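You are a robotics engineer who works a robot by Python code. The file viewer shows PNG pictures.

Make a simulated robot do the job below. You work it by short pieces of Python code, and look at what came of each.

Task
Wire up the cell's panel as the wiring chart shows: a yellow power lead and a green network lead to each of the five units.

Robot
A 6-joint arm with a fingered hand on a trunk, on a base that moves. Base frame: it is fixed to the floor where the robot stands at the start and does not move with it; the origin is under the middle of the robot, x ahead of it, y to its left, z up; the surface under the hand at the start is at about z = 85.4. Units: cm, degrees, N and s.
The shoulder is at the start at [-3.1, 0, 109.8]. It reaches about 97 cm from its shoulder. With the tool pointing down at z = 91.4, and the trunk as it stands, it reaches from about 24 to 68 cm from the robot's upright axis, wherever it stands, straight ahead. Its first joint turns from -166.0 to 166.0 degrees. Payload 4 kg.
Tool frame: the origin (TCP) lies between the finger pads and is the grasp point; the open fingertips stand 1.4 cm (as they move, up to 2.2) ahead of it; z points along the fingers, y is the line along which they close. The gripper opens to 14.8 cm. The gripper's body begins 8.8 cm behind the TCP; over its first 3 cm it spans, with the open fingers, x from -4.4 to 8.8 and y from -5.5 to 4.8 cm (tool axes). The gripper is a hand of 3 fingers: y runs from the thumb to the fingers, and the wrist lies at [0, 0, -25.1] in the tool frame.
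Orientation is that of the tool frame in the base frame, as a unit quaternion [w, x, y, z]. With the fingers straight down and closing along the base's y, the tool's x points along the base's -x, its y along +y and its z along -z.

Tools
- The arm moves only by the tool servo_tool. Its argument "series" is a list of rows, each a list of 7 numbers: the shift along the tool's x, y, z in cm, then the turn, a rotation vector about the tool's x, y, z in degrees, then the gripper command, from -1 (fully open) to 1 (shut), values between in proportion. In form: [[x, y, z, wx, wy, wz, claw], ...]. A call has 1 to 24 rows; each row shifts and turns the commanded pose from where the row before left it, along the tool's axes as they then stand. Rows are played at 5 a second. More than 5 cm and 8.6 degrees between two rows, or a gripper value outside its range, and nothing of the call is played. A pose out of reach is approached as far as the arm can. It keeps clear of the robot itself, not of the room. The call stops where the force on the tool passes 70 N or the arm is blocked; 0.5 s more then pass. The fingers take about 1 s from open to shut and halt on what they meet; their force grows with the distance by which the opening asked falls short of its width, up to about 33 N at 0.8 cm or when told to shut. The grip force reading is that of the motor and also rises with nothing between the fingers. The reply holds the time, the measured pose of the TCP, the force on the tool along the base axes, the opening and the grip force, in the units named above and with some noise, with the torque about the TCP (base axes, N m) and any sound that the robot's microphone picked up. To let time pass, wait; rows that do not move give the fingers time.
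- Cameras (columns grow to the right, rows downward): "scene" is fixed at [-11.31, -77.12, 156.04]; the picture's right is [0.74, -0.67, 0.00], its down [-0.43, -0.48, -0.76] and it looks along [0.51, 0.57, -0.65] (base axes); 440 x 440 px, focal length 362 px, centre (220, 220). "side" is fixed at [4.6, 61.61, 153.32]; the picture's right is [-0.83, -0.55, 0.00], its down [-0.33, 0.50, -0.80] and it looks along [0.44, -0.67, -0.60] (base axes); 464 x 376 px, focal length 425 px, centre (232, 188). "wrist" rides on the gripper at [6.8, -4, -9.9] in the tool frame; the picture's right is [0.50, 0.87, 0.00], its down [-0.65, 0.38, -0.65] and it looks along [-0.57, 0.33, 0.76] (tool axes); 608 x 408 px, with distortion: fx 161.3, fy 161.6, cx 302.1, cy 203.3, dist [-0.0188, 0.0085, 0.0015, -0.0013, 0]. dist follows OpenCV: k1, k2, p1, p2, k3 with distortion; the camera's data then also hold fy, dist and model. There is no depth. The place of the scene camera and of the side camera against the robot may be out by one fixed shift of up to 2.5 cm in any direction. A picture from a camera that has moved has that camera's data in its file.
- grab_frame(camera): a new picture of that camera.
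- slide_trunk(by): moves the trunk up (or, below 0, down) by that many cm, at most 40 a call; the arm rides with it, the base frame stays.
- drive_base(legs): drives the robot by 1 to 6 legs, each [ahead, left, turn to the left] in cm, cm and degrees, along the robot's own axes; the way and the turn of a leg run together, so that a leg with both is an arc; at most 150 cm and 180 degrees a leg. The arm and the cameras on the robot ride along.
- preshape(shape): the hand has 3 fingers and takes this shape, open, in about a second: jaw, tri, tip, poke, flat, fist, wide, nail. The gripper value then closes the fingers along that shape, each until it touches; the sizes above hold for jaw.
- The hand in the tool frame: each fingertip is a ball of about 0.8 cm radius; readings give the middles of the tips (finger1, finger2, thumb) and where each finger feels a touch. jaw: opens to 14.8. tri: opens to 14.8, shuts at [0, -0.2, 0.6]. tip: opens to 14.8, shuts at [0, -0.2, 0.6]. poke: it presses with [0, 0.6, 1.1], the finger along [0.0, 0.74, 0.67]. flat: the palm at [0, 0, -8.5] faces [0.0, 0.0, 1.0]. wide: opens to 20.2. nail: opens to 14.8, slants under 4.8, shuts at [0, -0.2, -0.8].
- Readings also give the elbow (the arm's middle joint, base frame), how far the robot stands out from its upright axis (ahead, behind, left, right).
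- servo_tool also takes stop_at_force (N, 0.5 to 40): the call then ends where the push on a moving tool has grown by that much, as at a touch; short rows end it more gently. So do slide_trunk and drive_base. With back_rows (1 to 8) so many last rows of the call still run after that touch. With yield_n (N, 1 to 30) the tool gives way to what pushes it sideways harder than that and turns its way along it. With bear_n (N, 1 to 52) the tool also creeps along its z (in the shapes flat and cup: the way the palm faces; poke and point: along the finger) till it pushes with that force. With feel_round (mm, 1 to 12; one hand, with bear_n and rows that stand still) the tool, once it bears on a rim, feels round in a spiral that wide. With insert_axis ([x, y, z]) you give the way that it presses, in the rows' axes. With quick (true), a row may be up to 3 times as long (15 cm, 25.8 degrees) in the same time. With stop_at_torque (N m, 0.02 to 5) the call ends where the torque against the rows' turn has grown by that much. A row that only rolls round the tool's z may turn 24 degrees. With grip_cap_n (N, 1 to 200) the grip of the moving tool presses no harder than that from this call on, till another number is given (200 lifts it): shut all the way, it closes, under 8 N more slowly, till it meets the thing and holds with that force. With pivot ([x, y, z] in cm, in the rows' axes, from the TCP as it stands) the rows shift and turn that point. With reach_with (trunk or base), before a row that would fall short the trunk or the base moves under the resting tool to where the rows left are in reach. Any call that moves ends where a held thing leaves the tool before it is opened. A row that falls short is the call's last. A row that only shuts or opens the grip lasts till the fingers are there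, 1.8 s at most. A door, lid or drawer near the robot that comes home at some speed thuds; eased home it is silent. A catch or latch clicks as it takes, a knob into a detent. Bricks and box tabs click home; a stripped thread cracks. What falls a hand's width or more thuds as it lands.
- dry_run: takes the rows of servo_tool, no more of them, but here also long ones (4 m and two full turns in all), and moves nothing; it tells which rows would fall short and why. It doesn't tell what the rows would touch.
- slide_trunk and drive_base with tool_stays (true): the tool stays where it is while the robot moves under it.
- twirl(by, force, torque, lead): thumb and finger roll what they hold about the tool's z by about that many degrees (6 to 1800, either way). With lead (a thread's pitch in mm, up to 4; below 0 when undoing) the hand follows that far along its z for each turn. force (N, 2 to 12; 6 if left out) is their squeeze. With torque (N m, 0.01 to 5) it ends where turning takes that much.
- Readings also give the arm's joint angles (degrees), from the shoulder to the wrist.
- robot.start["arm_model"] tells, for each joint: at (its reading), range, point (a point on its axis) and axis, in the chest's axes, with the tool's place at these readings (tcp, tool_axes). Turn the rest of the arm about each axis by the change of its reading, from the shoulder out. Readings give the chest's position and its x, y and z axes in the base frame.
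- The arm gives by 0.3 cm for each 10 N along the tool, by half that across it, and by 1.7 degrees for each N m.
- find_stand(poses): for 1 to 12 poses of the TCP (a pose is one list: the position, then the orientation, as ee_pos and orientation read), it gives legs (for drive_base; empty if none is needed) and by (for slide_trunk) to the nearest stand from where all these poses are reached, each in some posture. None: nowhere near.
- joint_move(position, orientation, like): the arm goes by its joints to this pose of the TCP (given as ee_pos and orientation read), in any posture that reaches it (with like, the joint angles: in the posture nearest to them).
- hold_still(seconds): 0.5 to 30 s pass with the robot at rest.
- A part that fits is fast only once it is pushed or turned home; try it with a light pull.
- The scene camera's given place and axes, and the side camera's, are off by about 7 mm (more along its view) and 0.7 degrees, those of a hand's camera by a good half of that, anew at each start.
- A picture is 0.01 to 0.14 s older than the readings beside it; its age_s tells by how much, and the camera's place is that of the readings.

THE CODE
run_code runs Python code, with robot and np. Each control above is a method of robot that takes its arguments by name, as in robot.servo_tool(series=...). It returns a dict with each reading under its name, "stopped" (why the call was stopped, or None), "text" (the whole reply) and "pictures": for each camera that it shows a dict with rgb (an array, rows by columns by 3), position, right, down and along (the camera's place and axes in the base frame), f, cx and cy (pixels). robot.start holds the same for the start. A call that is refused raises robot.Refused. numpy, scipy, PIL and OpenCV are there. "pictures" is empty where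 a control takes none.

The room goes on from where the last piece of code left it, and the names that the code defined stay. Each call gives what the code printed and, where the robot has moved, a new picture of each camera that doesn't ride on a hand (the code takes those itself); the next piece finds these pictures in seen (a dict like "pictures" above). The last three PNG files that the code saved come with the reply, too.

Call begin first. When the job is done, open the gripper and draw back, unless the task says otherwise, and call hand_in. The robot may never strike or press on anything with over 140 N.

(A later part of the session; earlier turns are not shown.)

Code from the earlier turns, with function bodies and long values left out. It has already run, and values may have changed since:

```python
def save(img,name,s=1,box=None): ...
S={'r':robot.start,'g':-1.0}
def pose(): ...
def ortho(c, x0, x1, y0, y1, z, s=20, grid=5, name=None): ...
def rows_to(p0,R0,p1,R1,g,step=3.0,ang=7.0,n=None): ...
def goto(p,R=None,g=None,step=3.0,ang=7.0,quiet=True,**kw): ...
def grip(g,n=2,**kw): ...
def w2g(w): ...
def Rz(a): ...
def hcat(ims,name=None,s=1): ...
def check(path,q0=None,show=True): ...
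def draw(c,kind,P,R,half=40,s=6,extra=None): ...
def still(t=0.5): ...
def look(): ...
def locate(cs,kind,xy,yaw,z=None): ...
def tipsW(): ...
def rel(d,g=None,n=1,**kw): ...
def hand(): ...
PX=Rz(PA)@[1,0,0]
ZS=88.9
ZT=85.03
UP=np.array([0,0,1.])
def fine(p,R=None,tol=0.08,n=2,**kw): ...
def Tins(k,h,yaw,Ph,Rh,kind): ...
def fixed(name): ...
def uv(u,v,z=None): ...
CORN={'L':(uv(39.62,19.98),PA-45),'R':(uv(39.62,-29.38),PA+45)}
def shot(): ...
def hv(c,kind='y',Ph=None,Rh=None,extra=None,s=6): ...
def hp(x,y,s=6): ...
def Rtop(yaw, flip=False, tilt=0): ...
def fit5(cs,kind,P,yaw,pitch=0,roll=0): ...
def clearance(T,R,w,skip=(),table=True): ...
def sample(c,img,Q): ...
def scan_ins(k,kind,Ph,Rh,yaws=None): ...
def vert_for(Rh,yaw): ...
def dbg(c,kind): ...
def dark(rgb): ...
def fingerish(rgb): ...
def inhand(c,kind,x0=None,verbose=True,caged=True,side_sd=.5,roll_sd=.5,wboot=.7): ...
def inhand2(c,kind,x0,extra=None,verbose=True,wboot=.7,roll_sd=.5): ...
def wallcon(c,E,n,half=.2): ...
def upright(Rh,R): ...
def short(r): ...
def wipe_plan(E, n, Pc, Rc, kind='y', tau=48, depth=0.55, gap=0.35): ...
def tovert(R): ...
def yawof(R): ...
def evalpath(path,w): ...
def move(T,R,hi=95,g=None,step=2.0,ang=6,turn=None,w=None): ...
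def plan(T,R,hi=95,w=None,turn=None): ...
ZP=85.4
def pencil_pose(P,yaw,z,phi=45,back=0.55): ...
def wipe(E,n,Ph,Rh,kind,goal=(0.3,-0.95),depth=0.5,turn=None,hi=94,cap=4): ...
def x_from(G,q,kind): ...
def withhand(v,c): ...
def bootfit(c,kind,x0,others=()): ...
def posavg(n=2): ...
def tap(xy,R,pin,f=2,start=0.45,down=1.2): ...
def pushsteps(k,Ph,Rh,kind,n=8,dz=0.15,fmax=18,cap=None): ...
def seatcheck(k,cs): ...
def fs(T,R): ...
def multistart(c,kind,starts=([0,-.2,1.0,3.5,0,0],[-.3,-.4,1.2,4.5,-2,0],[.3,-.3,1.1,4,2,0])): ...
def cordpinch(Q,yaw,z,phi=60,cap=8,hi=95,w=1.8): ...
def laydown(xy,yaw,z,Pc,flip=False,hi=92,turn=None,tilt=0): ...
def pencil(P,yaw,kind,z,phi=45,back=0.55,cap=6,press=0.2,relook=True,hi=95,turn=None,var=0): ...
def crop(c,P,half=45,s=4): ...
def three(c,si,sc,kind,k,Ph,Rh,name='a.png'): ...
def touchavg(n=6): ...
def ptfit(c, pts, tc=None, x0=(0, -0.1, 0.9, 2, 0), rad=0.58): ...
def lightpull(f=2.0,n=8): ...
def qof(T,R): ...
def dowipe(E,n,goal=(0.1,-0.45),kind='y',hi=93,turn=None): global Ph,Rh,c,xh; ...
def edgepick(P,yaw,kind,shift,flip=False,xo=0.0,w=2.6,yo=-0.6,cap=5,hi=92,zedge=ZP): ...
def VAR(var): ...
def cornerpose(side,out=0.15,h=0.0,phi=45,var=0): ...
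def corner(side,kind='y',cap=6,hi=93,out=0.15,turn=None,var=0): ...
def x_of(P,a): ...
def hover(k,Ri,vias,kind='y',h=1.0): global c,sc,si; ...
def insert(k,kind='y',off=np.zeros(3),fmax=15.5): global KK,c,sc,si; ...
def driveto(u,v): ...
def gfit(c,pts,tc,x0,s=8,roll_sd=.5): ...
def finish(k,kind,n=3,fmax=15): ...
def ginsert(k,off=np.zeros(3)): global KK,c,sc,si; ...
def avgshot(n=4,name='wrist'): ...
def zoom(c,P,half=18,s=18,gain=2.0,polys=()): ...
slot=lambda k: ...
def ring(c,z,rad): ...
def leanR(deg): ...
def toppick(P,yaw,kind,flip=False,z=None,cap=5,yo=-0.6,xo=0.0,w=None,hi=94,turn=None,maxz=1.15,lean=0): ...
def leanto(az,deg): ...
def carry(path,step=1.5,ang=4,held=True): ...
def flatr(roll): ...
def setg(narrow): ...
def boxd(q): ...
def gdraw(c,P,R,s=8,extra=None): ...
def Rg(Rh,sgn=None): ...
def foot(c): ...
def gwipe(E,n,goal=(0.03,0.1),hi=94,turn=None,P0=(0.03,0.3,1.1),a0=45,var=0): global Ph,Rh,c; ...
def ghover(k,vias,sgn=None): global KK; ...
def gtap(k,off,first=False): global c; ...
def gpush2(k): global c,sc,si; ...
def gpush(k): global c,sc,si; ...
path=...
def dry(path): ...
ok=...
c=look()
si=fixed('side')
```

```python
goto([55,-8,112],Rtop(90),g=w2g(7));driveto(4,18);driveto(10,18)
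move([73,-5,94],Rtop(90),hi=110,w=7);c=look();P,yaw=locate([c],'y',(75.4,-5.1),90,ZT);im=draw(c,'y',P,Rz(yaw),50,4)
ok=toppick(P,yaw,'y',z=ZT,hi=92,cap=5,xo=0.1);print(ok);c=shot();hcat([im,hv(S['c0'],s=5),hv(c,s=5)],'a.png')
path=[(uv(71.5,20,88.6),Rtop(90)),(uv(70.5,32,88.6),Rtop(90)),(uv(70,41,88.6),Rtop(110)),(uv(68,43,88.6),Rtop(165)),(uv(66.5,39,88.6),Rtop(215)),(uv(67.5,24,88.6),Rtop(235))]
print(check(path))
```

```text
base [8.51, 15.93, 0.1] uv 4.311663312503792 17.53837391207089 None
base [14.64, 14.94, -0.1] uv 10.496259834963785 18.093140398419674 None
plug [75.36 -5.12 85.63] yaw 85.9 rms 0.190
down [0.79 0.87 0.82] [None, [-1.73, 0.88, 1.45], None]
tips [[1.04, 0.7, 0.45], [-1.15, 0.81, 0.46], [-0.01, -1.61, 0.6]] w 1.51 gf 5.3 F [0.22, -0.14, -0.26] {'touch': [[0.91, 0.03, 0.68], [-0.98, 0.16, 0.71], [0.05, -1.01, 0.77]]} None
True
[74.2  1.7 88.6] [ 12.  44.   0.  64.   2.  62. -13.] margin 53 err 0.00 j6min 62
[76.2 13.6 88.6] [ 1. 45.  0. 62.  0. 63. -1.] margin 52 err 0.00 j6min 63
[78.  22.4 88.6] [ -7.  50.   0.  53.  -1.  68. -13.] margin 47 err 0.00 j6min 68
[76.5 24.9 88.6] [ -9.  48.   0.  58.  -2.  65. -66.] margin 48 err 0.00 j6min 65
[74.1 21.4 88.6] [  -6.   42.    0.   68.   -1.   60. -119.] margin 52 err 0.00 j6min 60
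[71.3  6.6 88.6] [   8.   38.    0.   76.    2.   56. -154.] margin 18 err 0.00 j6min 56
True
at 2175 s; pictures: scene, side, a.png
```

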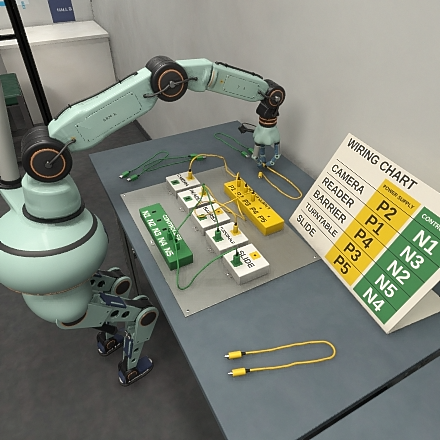

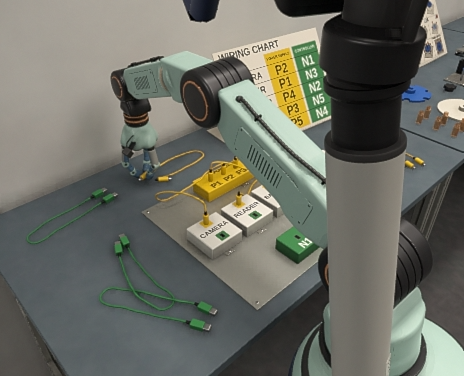

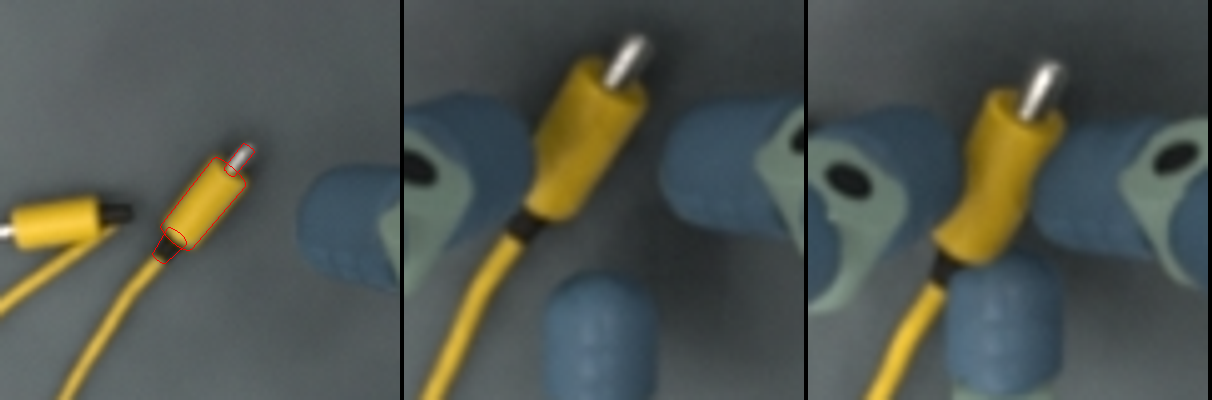

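```python
ok=carry(path,step=1.6,ang=6);hand()
if ok: laydown(uv(67.7,21,0)[:2],235,ZT,np.array([0,-.55,.6]),hi=88.5)
rel(UP*8,w2g(12),4);c=look();si=fixed('side');hcat([ortho(c,55,90,-20,35,ZT+.4,16),ortho(si,55,90,-20,35,ZT+.4,16)],'a.png')
```

```text
tips [[0.99, 0.7, 0.41], [-1.01, 0.65, 0.4], [0.04, -1.49, 0.5]] w 1.58 gf 4.9 F [0.5, -0.9, -0.7] {'touch': [[0.91, 0.05, 0.74], [-0.72, 0.18, 0.69], [0.05, -0.99, 0.67]]} None
laid: tips [1.3  1.32 1.2 ] [[0.91, 0.03, 0.69], [-0.7, 0.04, 0.74], [0.11, -0.99, 0.62]]
at 2196 s; pictures: scene, side, a.png
```

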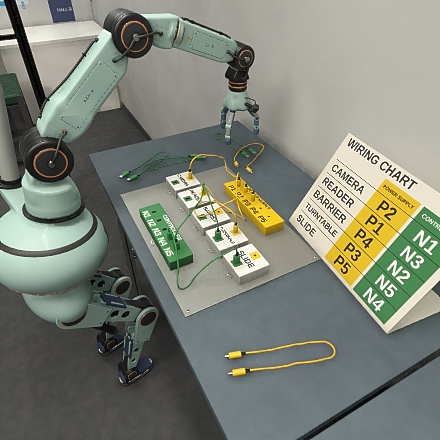

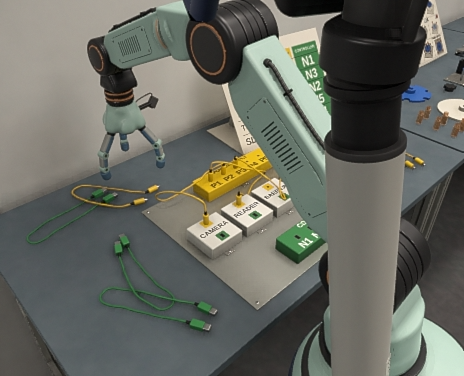

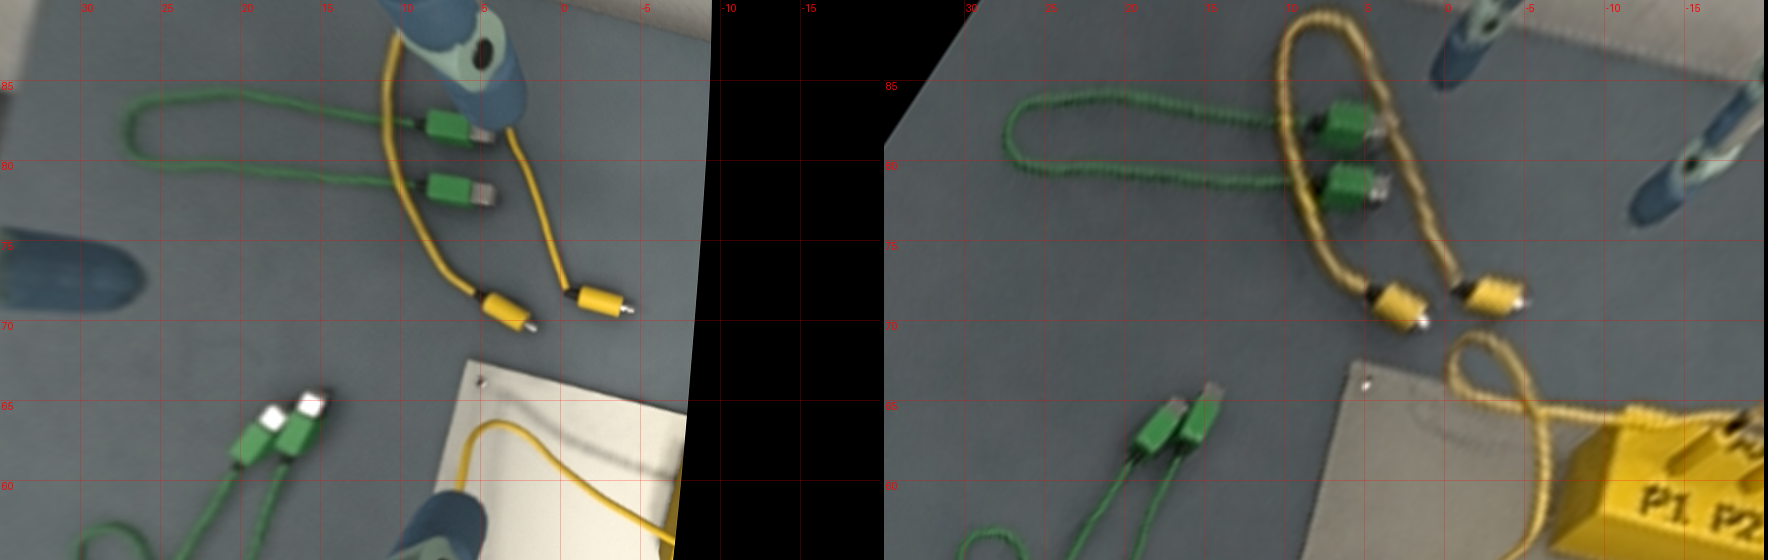

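```python
CORN['FL']=(uv(64.5,22.35,ZP),-135.)
P,yaw=locate([c,si],'y',(70.5,3.3),-122,ZT);T,R=pencil_pose(P,yaw,ZT);print(qof(T+UP*5,R),qof(*cornerpose('FL')))
ok=pencil(P,yaw,'y',ZT,hi=93);print(ok)
if ok:
    ok=corner('FL',hi=88.5,out=0.3);print(ok)
    if ok: Ph,Rh,xh=multistart(S['c'],'y');hcat(S['ims']+[hv(S['c'],'y',Ph,Rh,s=4)],'b.png')
    else: hcat(S['ims']+[hv(S['c'],s=4)],'b.png')
```

```text
plug [70.54  3.31 85.63] yaw -119.6 rms 0.209
(array([ -4.,  56.,   0.,  48., -37.,  94., -50.]), np.float64(0.0), 21) (array([ -2.,  57.,   0.,  50., -30.,  98., -38.]), np.float64(0.0), 17)
clear [(0.64, 'panel', 'f1.0'), (9.33, 'wall', 'body')]
plug [70.48  3.1  85.63] yaw -120.9 rms 0.125
down [0.94 0.95 2.72] [[1.01, 1.14, 1.45], [-1.1, 1.05, 1.51], None]
tips [[1.18, 0.65, 0.48], [-1.11, 0.61, 0.6], [0.0, -0.67, 0.44]] w 0.83 gf 6.0 F [0.22, -0.11, -0.36] {'touch': [[0.73, 0.59, 0.48], [-0.69, 0.58, 0.65], [0.09, -0.23, 0.92]]} None
True
clear [(-0.15, 'table', 'f1.0'), (0.3, 'panel', 'f1.0tip')]
on corner [-0.39 -0.18  1.01]
sunk [0.55 0.52 1.8 ] [[0.74, 0.66, 0.61], [-0.89, 0.82, 0.75], [0.04, -0.89, 1.05]] [1.7, 2.7, 10.1] None
tips [[1.22, 0.58, 0.53], [-1.27, 0.53, 0.48], [0.01, -1.16, 0.51]] w 1.37 gf 5.1 F [0.6, 0.97, 8.13] {'touch': [[0.58, 0.56, 0.51], [-0.74, 0.66, 0.57], [0.0, -0.89, 0.86]]} None
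tips [[1.2, 0.49, 0.49], [-1.27, 0.44, 0.55], [-0.01, -0.92, 0.39]] w 1.3 gf 5.8 F [0.23, -0.27, -0.18] {'touch': [[0.57, 0.53, 0.52], [-0.67, 0.51, 0.48], [0.02, -0.4, 0.62]]} None
True
in hand [ 0.06 -0.1   1.19 37.62  6.56 -0.01] rms 0.155 pri [ 1.51  1.4   0.16 -0.01  0.13  0.33] tip [ 0.31 -1.43  2.92]
at 2222 s; pictures: scene, side, a.png, b.png
```

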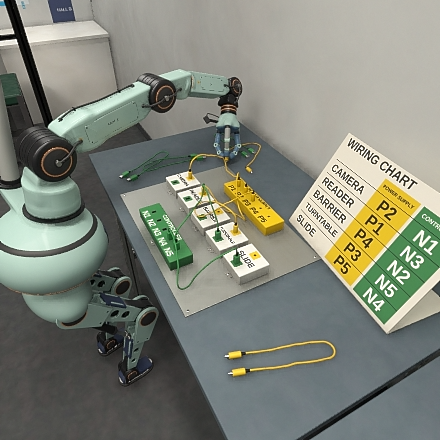

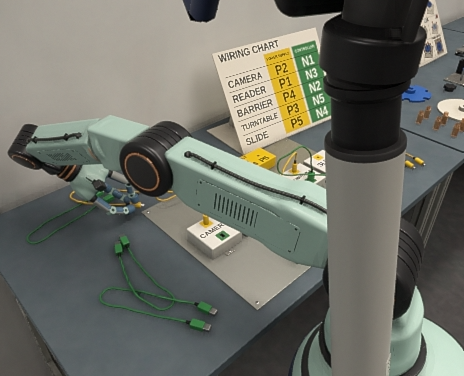

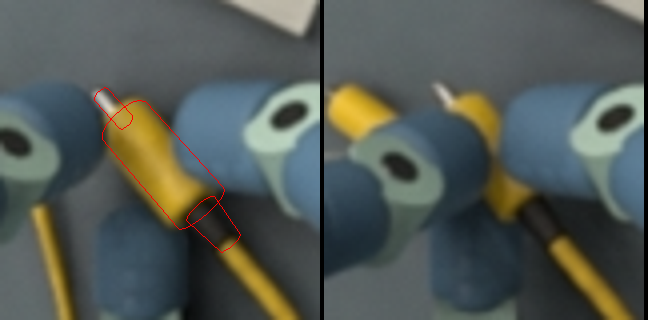

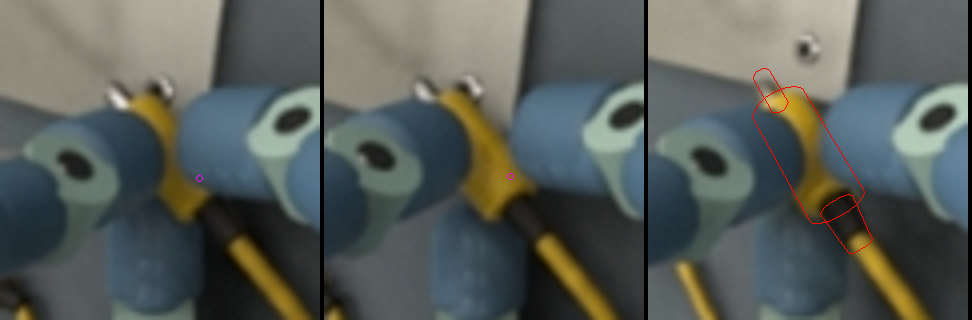

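```python
R0=pose()[1]
ok=carry([([70,6,98],Rtop(140)),([69,0,105],Rtop(110)),([64,-15,102],Rtop(85))],step=1.5,ang=5);still();hand()
sc=fixed('scene');save(sc['rgb'],'b.png',5,(190,100,320,230))
if ok: dowipe(uv(62,-9,ZS),-PX,goal=(0.1,-0.45),hi=96)
```

```text
tips [[1.16, 0.49, 0.47], [-1.25, 0.54, 0.51], [-0.01, -0.92, 0.39]] w 1.27 gf 5.7 F [0.13, 0.31, -0.36] {'touch': [[0.48, 0.51, 0.53], [-0.62, 0.52, 0.49], [0.1, -0.32, 0.7]]} None
wipe dist 1.01 [(1.1, 'psu', 'f3.0tip'), (3.46, 'chart', 'f2.2')]
tips [[1.15, 0.48, 0.46], [-1.34, 0.59, 0.48], [-0.01, -0.92, 0.39]] w 1.22 gf 4.4 F [0.36, -0.52, 0.1] {'touch': [[0.62, 0.59, 0.47], [-0.72, 0.6, 0.55], None]} None
tips [[1.15, 0.48, 0.46], [-1.34, 0.59, 0.48], [-0.01, -0.92, 0.39]] w 1.3 gf 4.8 F [-0.52, -0.06, -0.25] {'touch': [[0.63, 0.47, 0.49], [-0.74, 0.61, 0.54], [0.0, -0.3, 0.79]]} None
in hand [ 0.06 -0.16  1.21 42.43  9.64  0.  ] rms 0.153 pri [ 1.58  1.09 -0.22  0.    0.62  0.48] tip [ 0.43 -1.62  2.81]
at 2243 s; pictures: scene, side, b.png, a.png
```

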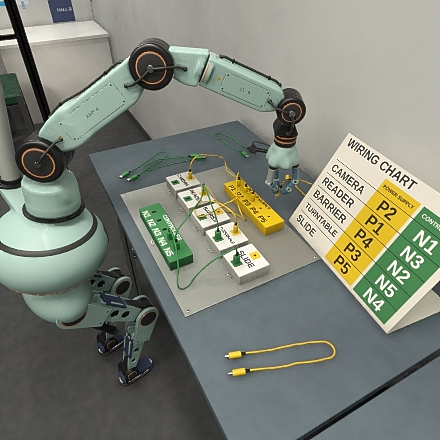

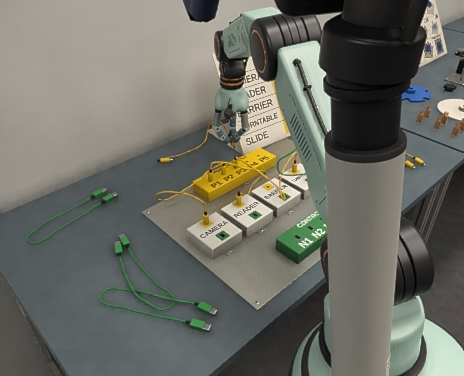

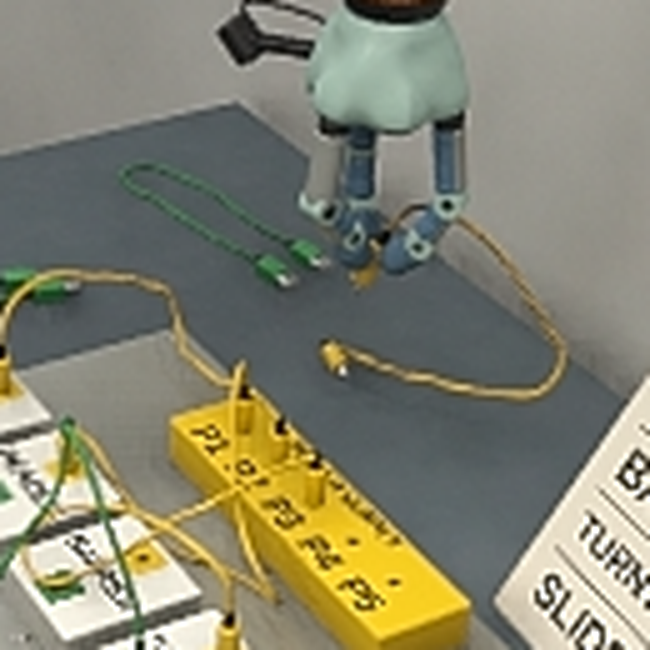

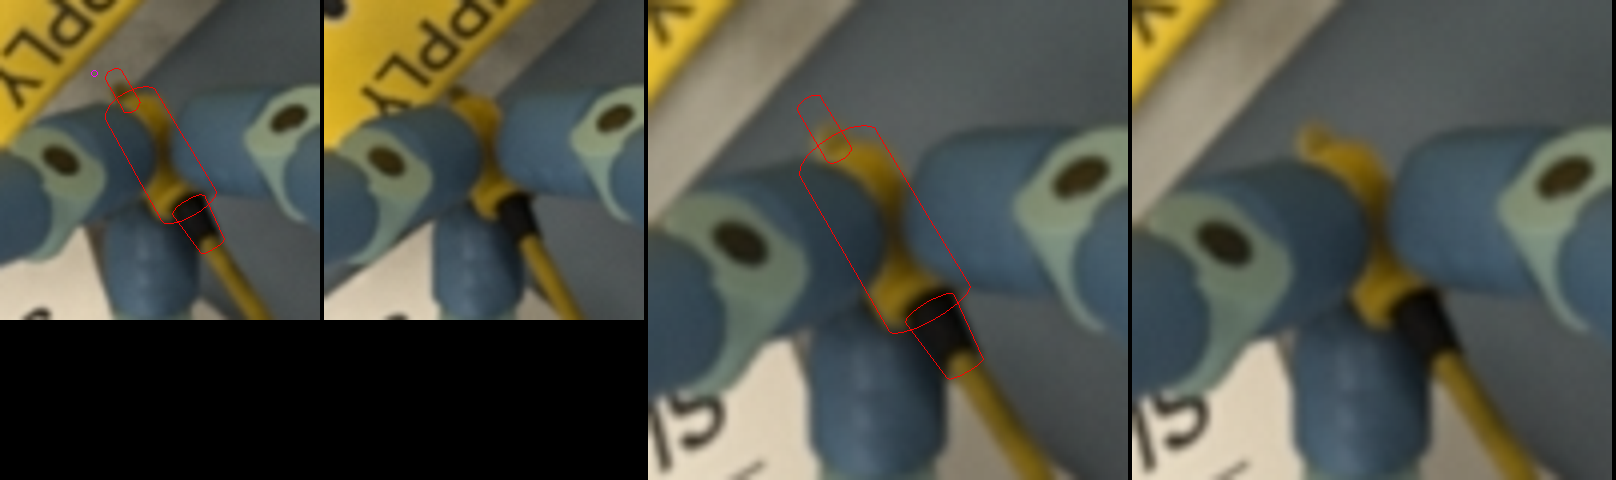

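```python
tc,_=touchavg(3)
Ph,Rh,xh=ptfit(c,[(2.2,hp(186,137),.7),(-1.3,hp(265,300),.8),(-2.3,hp(312,352),.7)],tc,x0=(0,0,1.2,3,0),rad=.63)
dowipe(uv(62,-9,ZS),-PX,goal=(0.0,0.0),hi=93)
```

```text
ptfit [-0.13 -0.01  1.48 25.46 -2.6 ] res [-0.41  0.1   2.15 -0.49 -1.26  0.23  0.7   0.57  0.02] tip [-0.23 -0.95  3.47]
wipe dist 0.98 [(1.6, 'psu', 'f3.0tip'), (2.56, 'P3', 'f3.1')]
goto: err 0.25 cm 0.2 deg pos [58.24, -24.25, 92.14] F [0.4, -0.2, 0.0] w 1.32 gf 3.8 q [41.1, 38.8, 0.0, 73.3, 7.3, 60.8, -16.2] stop: stopped in row 1: the held thing left the tool; the commanded pose is now the measured one
tips [[1.15, 0.48, 0.46], [-1.34, 0.59, 0.48], [-0.01, -0.92, 0.39]] w 1.32 gf 3.9 F [0.26, -0.14, -0.08] {'touch': [[0.59, 0.52, 0.5], [-0.74, 0.55, 0.54], None]} None
tips [[1.15, 0.48, 0.46], [-1.34, 0.59, 0.48], [-0.01, -0.92, 0.39]] w 1.21 gf 5.1 F [-0.03, 0.19, -0.54] {'touch': [[0.62, 0.45, 0.51], [-0.74, 0.55, 0.52], [0.01, -0.24, 0.68]]} None
in hand [ 0.08 -0.15  1.23 38.05 10.78  0.  ] rms 0.158 pri [ 1.55  1.05 -0.06  0.    0.4   0.54] tip [ 0.49 -1.48  2.93]
at 2256 s; pictures: scene, side, a.png
```

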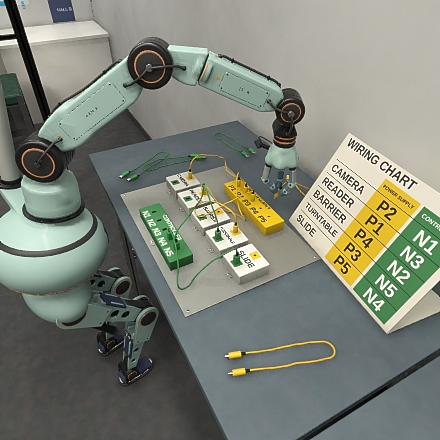

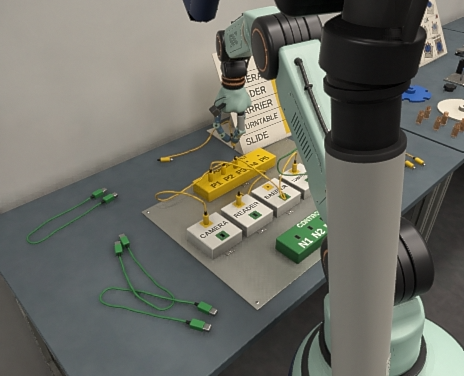

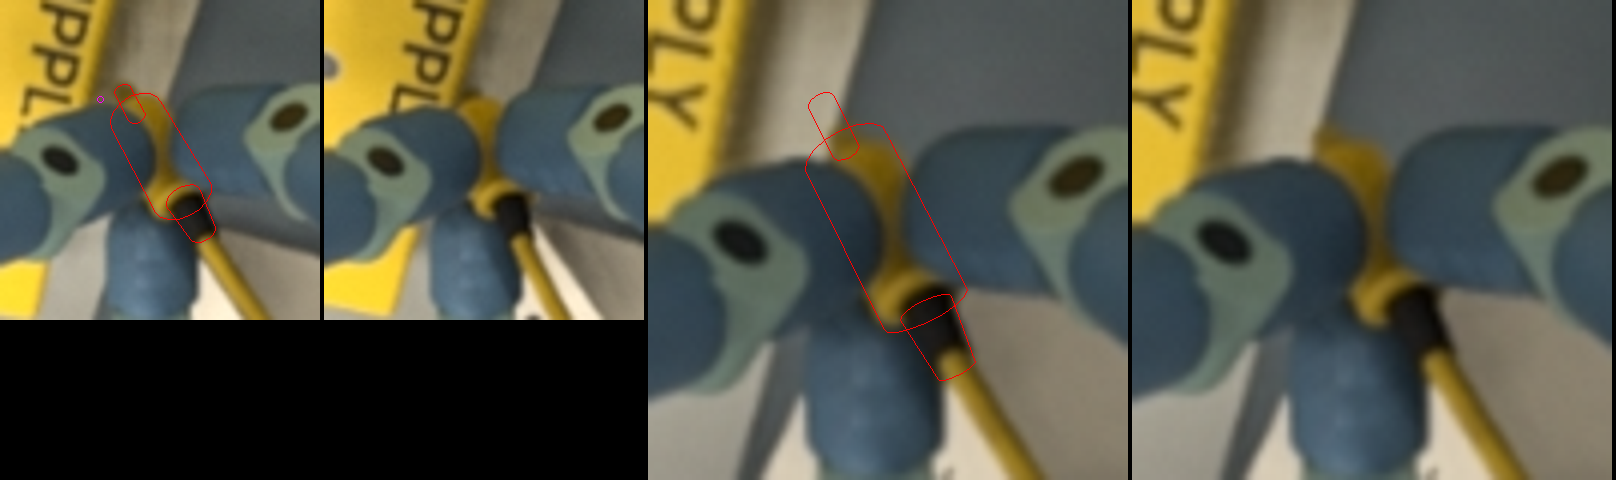

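```python
tc,_=touchavg(3)
Ph,Rh,xh=ptfit(c,[(2.2,hp(196,141),.7),(-1.3,hp(263,297),.8),(-2.3,hp(305,350),.7)],tc,x0=(0,0,1.2,3,0),rad=.63)
KK='P4';T,Ri=Tins(KK,0,-130,Ph,Rh,'y');print(clearance(T-UP*1.1,Ri,1.1),qof(T,Ri))
hover(KK,Ri,[pose()[0]+UP*2.0])
```

```text
ptfit [-0.17  0.07  1.59 21.45 -3.22] res [-0.12  0.06  2.29 -0.37 -0.84 -0.21  1.18  0.31 -0.69] tip [-0.29 -0.74  3.63]
[(0.7, 'psu', 'f3.0tip'), (2.19, 'P3', 'f1.0')] (array([  52.,   39.,    0.,   77.,   30.,   69., -115.]), np.float64(0.0), 46)
tips [[1.13, 0.41, 0.46], [-1.34, 0.59, 0.48], [-0.01, -0.92, 0.39]] w 1.26 gf 5.0 F [0.1, 0.34, 0.01] {'touch': [[0.63, 0.57, 0.51], [-0.68, 0.58, 0.53], [-0.05, -0.16, 0.77]]} None
sockoff [-0.04 -0.05  0.  ]
at 2266 s; pictures: scene, side, a.png
```

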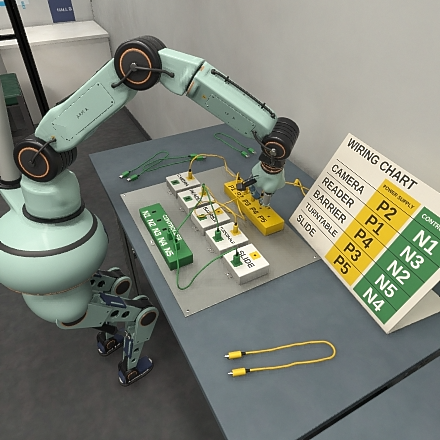

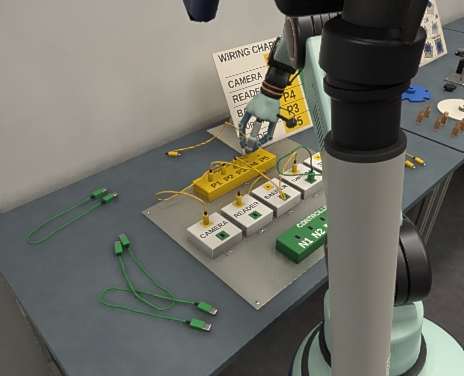

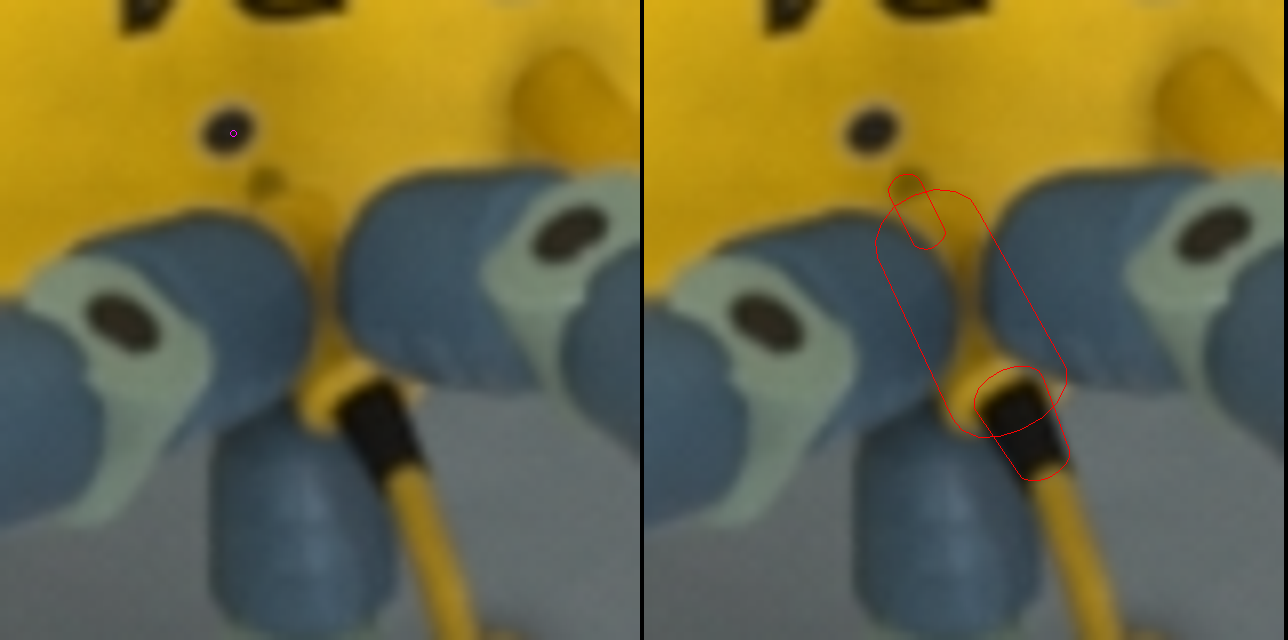

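```python
Ph,Rh,xh=ptfit(c,[(2.2,hp(266,187,8),.6),(-1.3,hp(361,398,8),.7),(-2.3,hp(402,470,8),.7)],tc,x0=(0,0,1.2,3,0),rad=.63)
print(insert('P4',off=np.array([-.03,-.03,0])))
```

```text
ptfit [-0.15  0.09  1.56 20.8  -2.29] res [ 0.1   0.04  0.97 -0.33 -0.12 -0.13  1.15  0.36 -0.64] tip [-0.23 -0.69  3.61]
tap at [-0.02 -0.04] -> tip off [ 0.01 -0.11 -0.37] F [ 0.54  0.08 -0.01] stopped
tip [ 0.01 -0.18 -0.39] F [ 0.65 -0.25  2.43] gf 9.6 tips [ 1.08  0.39  0.58 -1.19  0.56  0.5   0.06 -0.63  0.26] []
tip [ 0.01 -0.16 -0.68] F [ 0.22 -0.22  4.77] gf 10.2 tips [ 1.08  0.39  0.58 -1.19  0.54  0.41  0.06 -0.63  0.26] []
tip [-0.03 -0.16 -0.68] F [ 0.26 -0.08  5.77] gf 10.1 tips [ 1.08  0.39  0.58 -1.19  0.54  0.41  0.06 -0.63  0.26] []
tip [ 0.01 -0.16 -0.61] F [-0.33 -0.42  8.19] gf 9.3 tips [ 1.08  0.39  0.58 -1.19  0.54  0.41  0.06 -0.63  0.26] []
tip [-0.02 -0.26 -0.73] F [-0.31 -0.42 10.91] gf 10.0 tips [ 1.08  0.39  0.58 -1.19  0.54  0.41  0.05 -0.62  0.3 ] []
tip [ 0.03 -0.21 -1.11] F [-0.23 -0.51  8.94] gf 9.6 tips [ 1.08  0.39  0.58 -1.19  0.54  0.41  0.05 -0.62  0.3 ] ['heard: snap']
tip [-0.09 -0.18 -1.37] F [0.73 0.62 9.39] gf 9.7 tips [ 1.08  0.39  0.58 -1.19  0.54  0.41  0.05 -0.62  0.3 ] []
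tip [-0.09 -0.18 -1.41] F [ 0.24 -0.45 11.5 ] gf 10.0 tips [ 1.08  0.39  0.58 -1.19  0.54  0.41  0.02 -0.61  0.16] []
tip [-0.06 -0.2  -1.62] F [-1.37 -3.17  9.69] gf 9.7 tips [ 1.07  0.3   0.4  -1.25  0.41  0.45  0.02 -0.5   0.13] []
pull F [-1.57, -2.06, -3.43] after 4 steps
True
at 2291 s; pictures: scene, side, a.png
```

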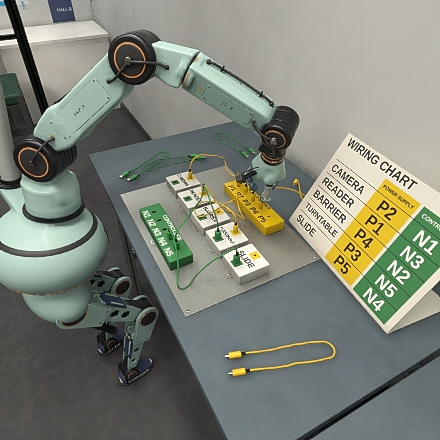

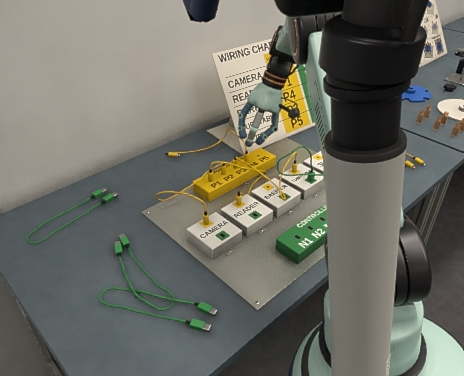

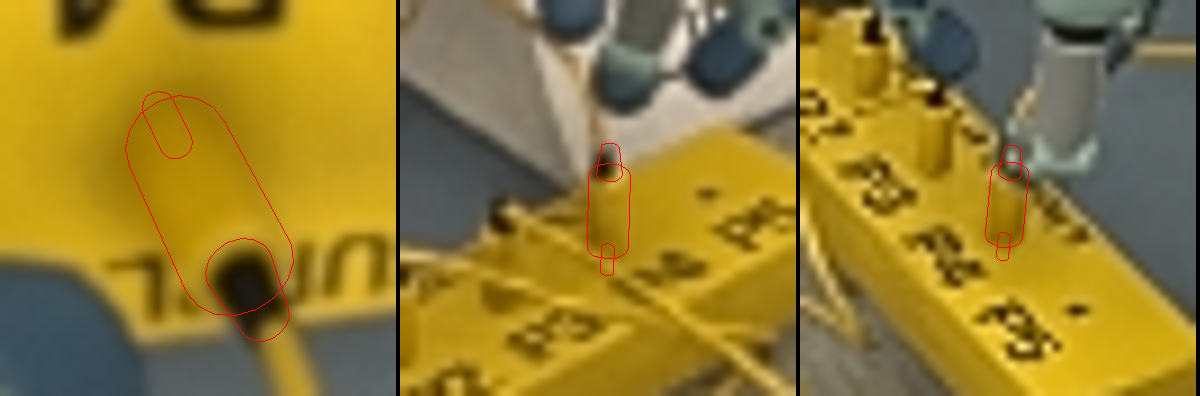

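```python
p0,R0=pose();goto(p0+UP*7-PX*2,R0,g=w2g(6),step=1.5);move([70,-13,101],Rtop(150),hi=105,g=w2g(9),w=9);c=look();si=fixed('side');sc=fixed('scene')
hcat([ortho(c,55,90,-35,5,ZT+.4,19),crop(sc,np.array([70,-22,90]),50,6)],'a.png')
```

```text
at 2297 s; pictures: scene, side, a.png
```

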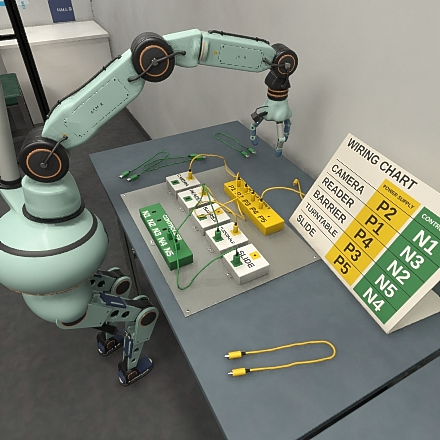

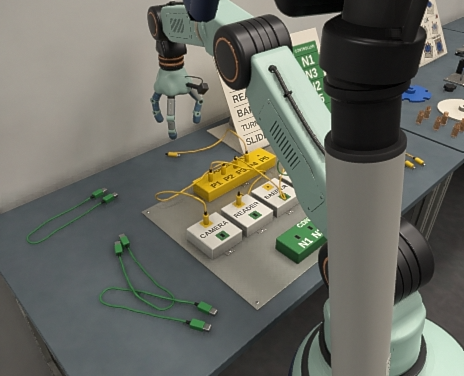

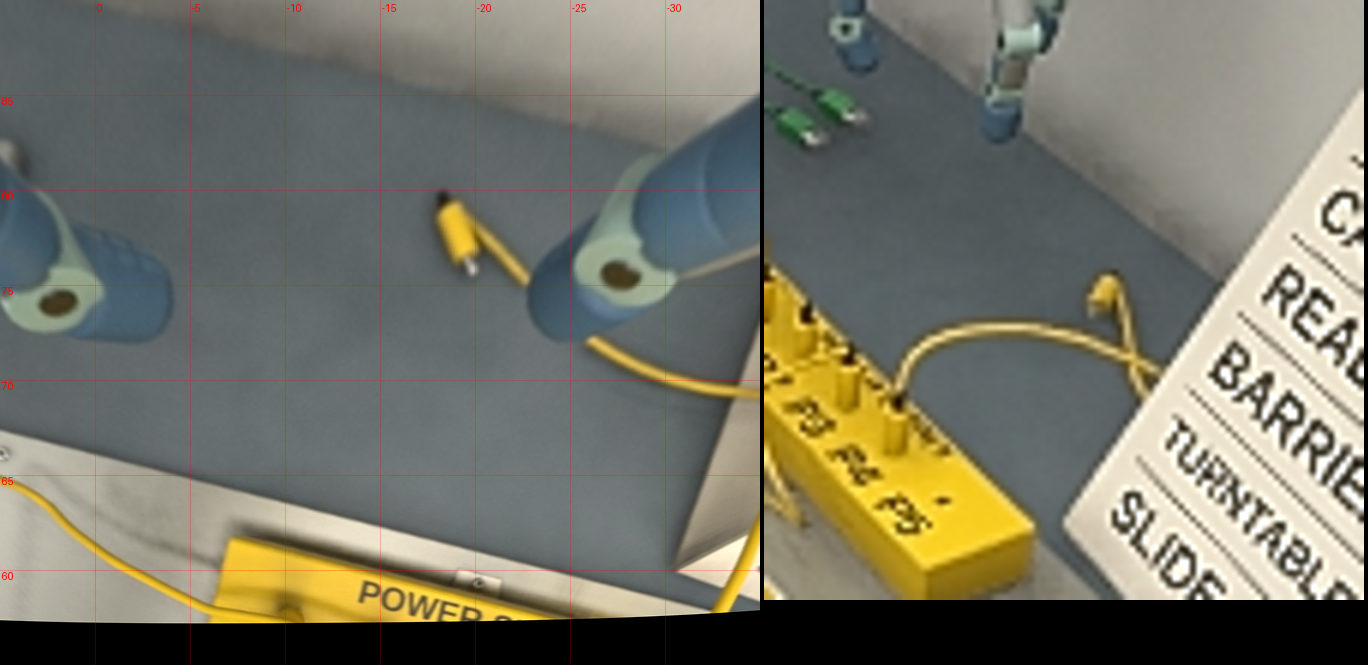

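```python
goto([64,-8,106],Rtop(180));driveto(10.5,9);driveto(13,6)
move([75,-18.5,93],Rtop(200),hi=104,g=w2g(6),w=6);c=look();sc=fixed('scene')
P,yaw=locate([c],'y',(77.6,-19),200,ZT);P5,R5,a5=fit5([c,sc,fixed('side')],'y',P,yaw)
hcat([draw(c,'y',P,Rz(yaw),50,5),ortho(c,68,86,-28,-10,ZT+.3,28,grid=2)],'a.png')
```

```text
base [12.36, 6.52, 0.4] uv 10.366618889213246 9.370870440135597 None
base [13.61, 2.88, -0.4] uv 12.476958773489189 6.152397887381077 None
plug [ 77.71 -18.8   85.63] yaw 202.7 rms 0.327
fit [ 77.55 -18.9   85.96] uv [79.82  0.84] [202.99  -1.84] rms 0.301
at 2306 s; pictures: scene, side, a.png
```

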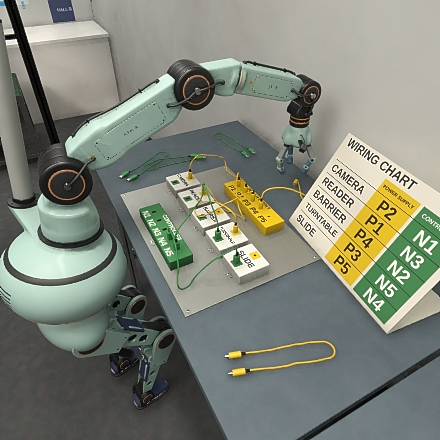

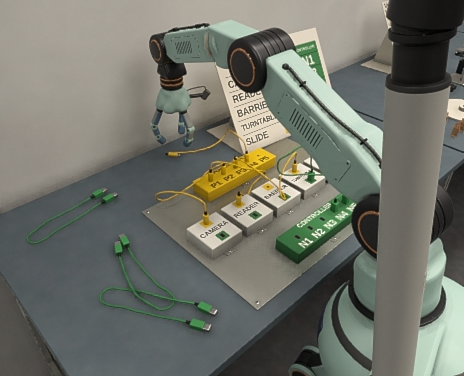

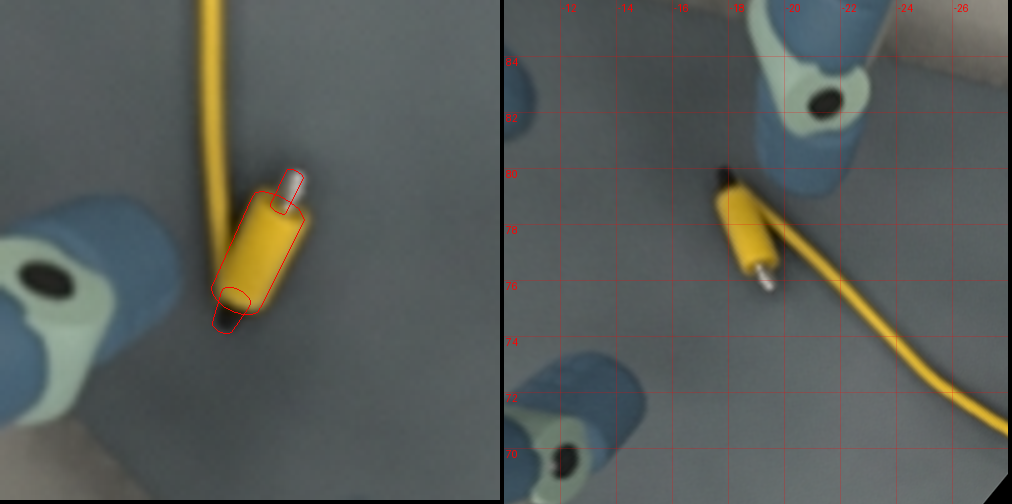

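```python
R=Rtop(200);grip(w2g(7),2);th=np.array(S['r']['fingertips'][2]);Q=np.array([75.35,-20.55,ZT+1.0]);T=Q-R@th
fine(T+UP*1.5,R,n=1);r=rel(-UP*1.5,None,6,stop_at_force=2.5);print(tipsW()[:,2]-ZT)
rel([0.5,1.9,0],None,4,stop_at_force=3);rel([1.0,1.9,0],None,4,stop_at_force=3);rel([-.5,-.5,0]);rel(UP*6,None,3);c=look()
P,yaw=locate([c],'y',(78,-17),160,ZT)
hcat([draw(c,'y',P,Rz(yaw),50,5),ortho(c,68,86,-28,-10,ZT+.3,28,grid=2)],'a.png')
```

```text
[0.98 1.06 0.99]
plug [ 77.34 -15.41  85.63] yaw 192.4 rms 0.359
at 2315 s; pictures: scene, side, a.png
```

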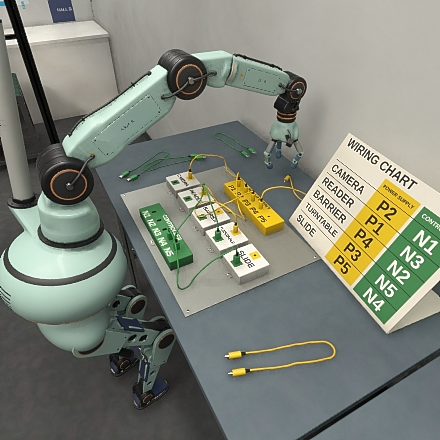

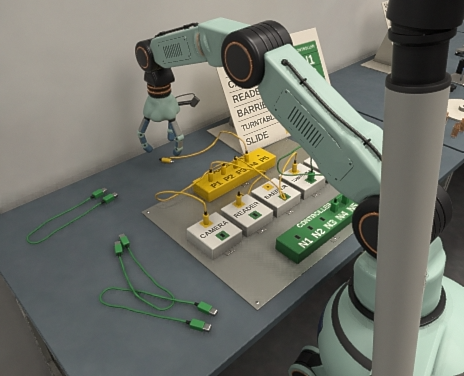

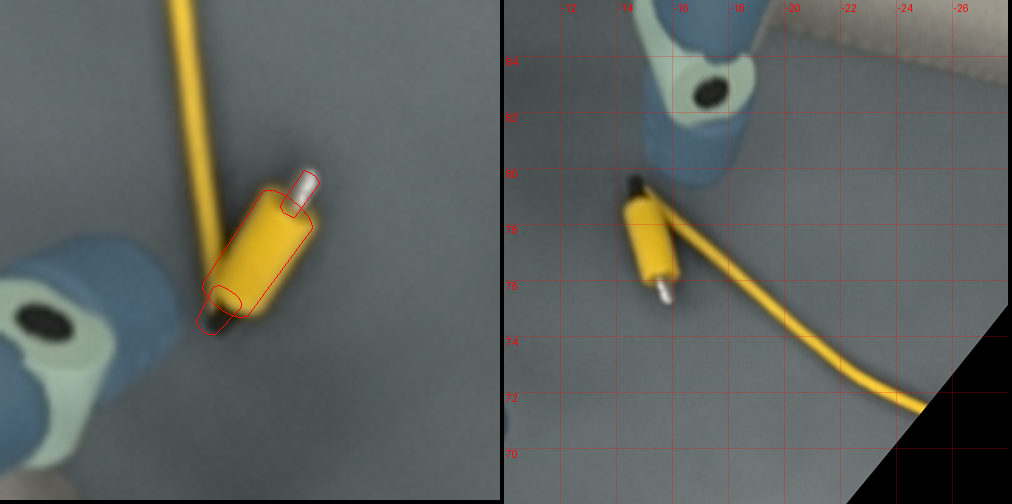

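```python
P=np.array([77.4,-15.25,85.63]);yaw=194
ok=toppick(P,yaw,'y',z=ZT,hi=92,cap=5,w=3.8,yo=-0.55);print(ok);c=shot();hcat([hv(S['c0'],s=5),hv(c,s=5)],'b.png')
if ok:
    ok=carry([([75,-8,88.6],Rtop(200)),([72,2,88.6],Rtop(212))],step=1.3,ang=5);hand()
    if ok: laydown((70.3,6.8),218,ZT,np.array([0,-.55,.6]),hi=88.5)
rel(UP*8,w2g(9),4);c=look();si=fixed('side');hcat([ortho(c,55,90,-30,20,ZT+.4,16),ortho(si,55,90,-30,20,ZT+.4,16)],'a.png')
```

```text
down [0.98 0.92 0.92] None
tips [[1.29, 0.97, 0.54], [-1.3, 0.98, 0.52], [-0.07, -1.34, 0.61]] w 1.29 gf 3.8 F [0.03, -0.19, -0.46] {'touch': [[1.33, 0.39, 0.69], [-1.09, 0.46, 0.79], [0.14, -0.75, 0.75]]} None
True
tips [[1.29, 0.97, 0.54], [-1.3, 0.98, 0.52], [-0.07, -1.34, 0.61]] w 1.29 gf 3.4 F [-0.6, 1.1, 0.1] {'touch': [[1.33, 0.39, 0.77], [-1.12, 0.52, 0.84], [0.06, -0.65, 0.67]]} None
laid: tips [0.99 1.02 0.97] [[1.25, 0.39, 0.71], [-1.0, 0.5, 0.8], [0.09, -0.65, 0.75]]
at 2337 s; pictures: scene, side, b.png, a.png
```

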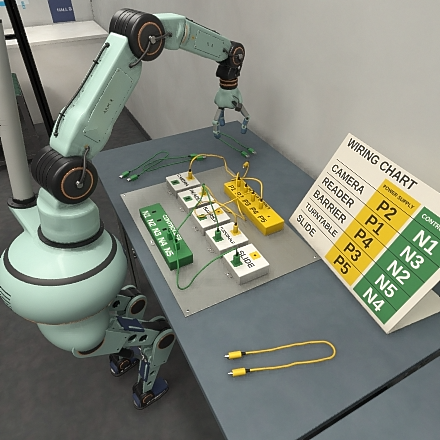

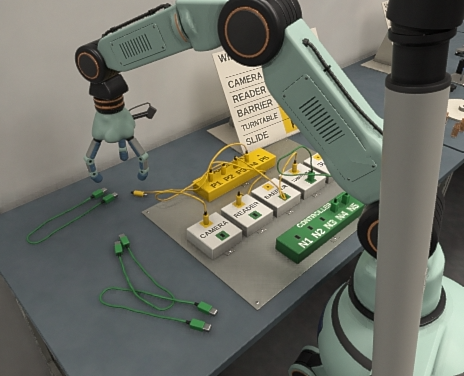

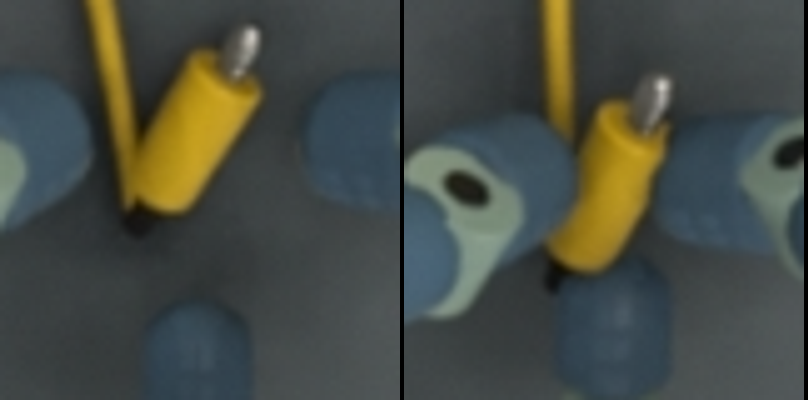

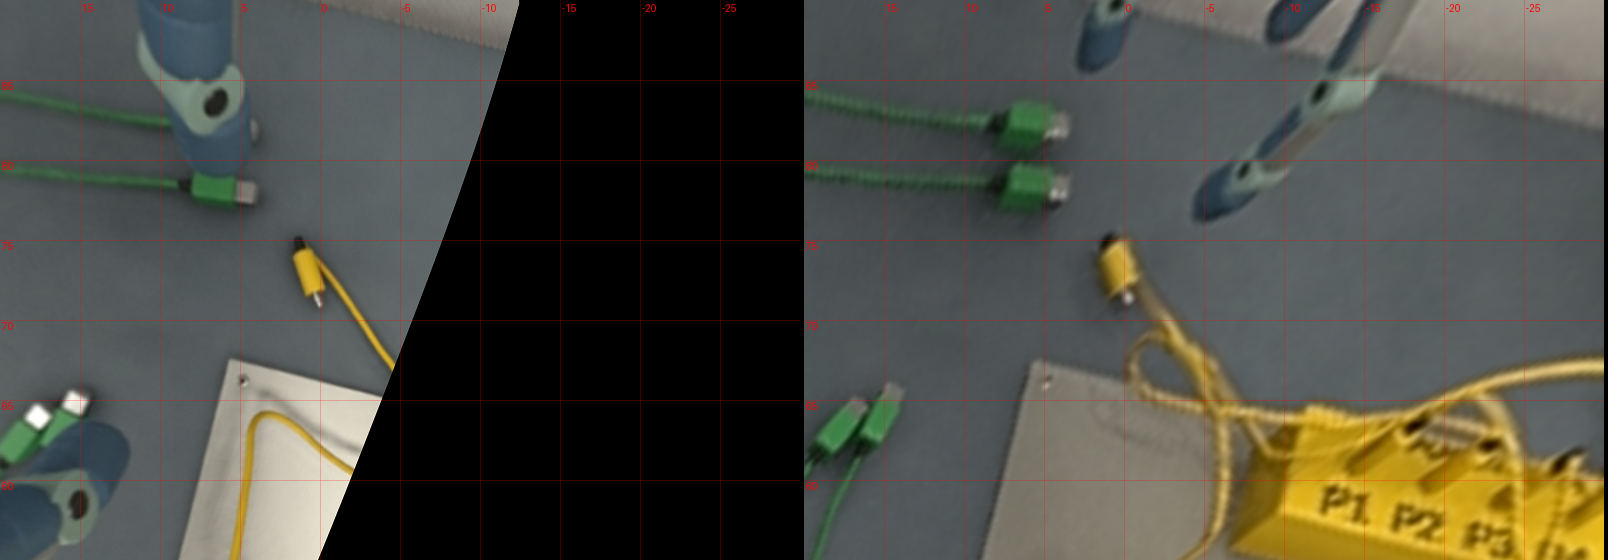

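```python
move([71,1,93],Rtop(196),hi=95,g=w2g(6),w=6);c=look();P,yaw=locate([c],'y',(73,0.7),196,ZT);im=draw(c,'y',P,Rz(yaw),45,4)
ok=toppick(P,yaw,'y',z=ZT,hi=92,cap=5,w=3.6,yo=-0.55);print(ok);c=shot();hcat([im,hv(S['c0'],s=4),hv(c,s=4)],'b.png')
if ok:
    ok=carry([([73,1,88],Rtop(130))],step=1.3,ang=6);hand()
    if ok: laydown((74.2,0.3),60,ZT,np.array([0,-.45,.6]),hi=88)
rel(UP*6,w2g(8),3);c=look();si=fixed('side');hcat([ortho(c,55,90,-20,20,ZT+.4,18),ortho(si,55,90,-20,20,ZT+.4,18)],'a.png')
```

```text
plug [73.02  0.68 85.63] yaw 200.1 rms 0.335
down [0.78 0.88 0.91] None
tips [[1.24, 0.79, 0.54], [-1.31, 0.95, 0.51], [-0.01, -1.43, 0.58]] w 1.5 gf 3.5 F [-0.11, 0.34, -0.14] {'touch': [[1.11, 0.16, 0.55], [-1.01, 0.41, 0.62], [0.1, -0.89, 0.73]]} None
True
tips [[1.24, 0.79, 0.54], [-1.36, 0.97, 0.48], [-0.01, -1.43, 0.58]] w 1.5 gf 3.3 F [0.2, 0.6, 0.4] {'touch': [[1.15, 0.18, 0.6], [-1.01, 0.35, 0.71], [0.06, -0.92, 0.66]]} None
laid: tips [0.98 1.12 1.03] [[1.03, 0.16, 0.61], [-1.02, 0.38, 0.61], [0.18, -1.0, 0.86]]
at 2363 s; pictures: scene, side, b.png, a.png
```

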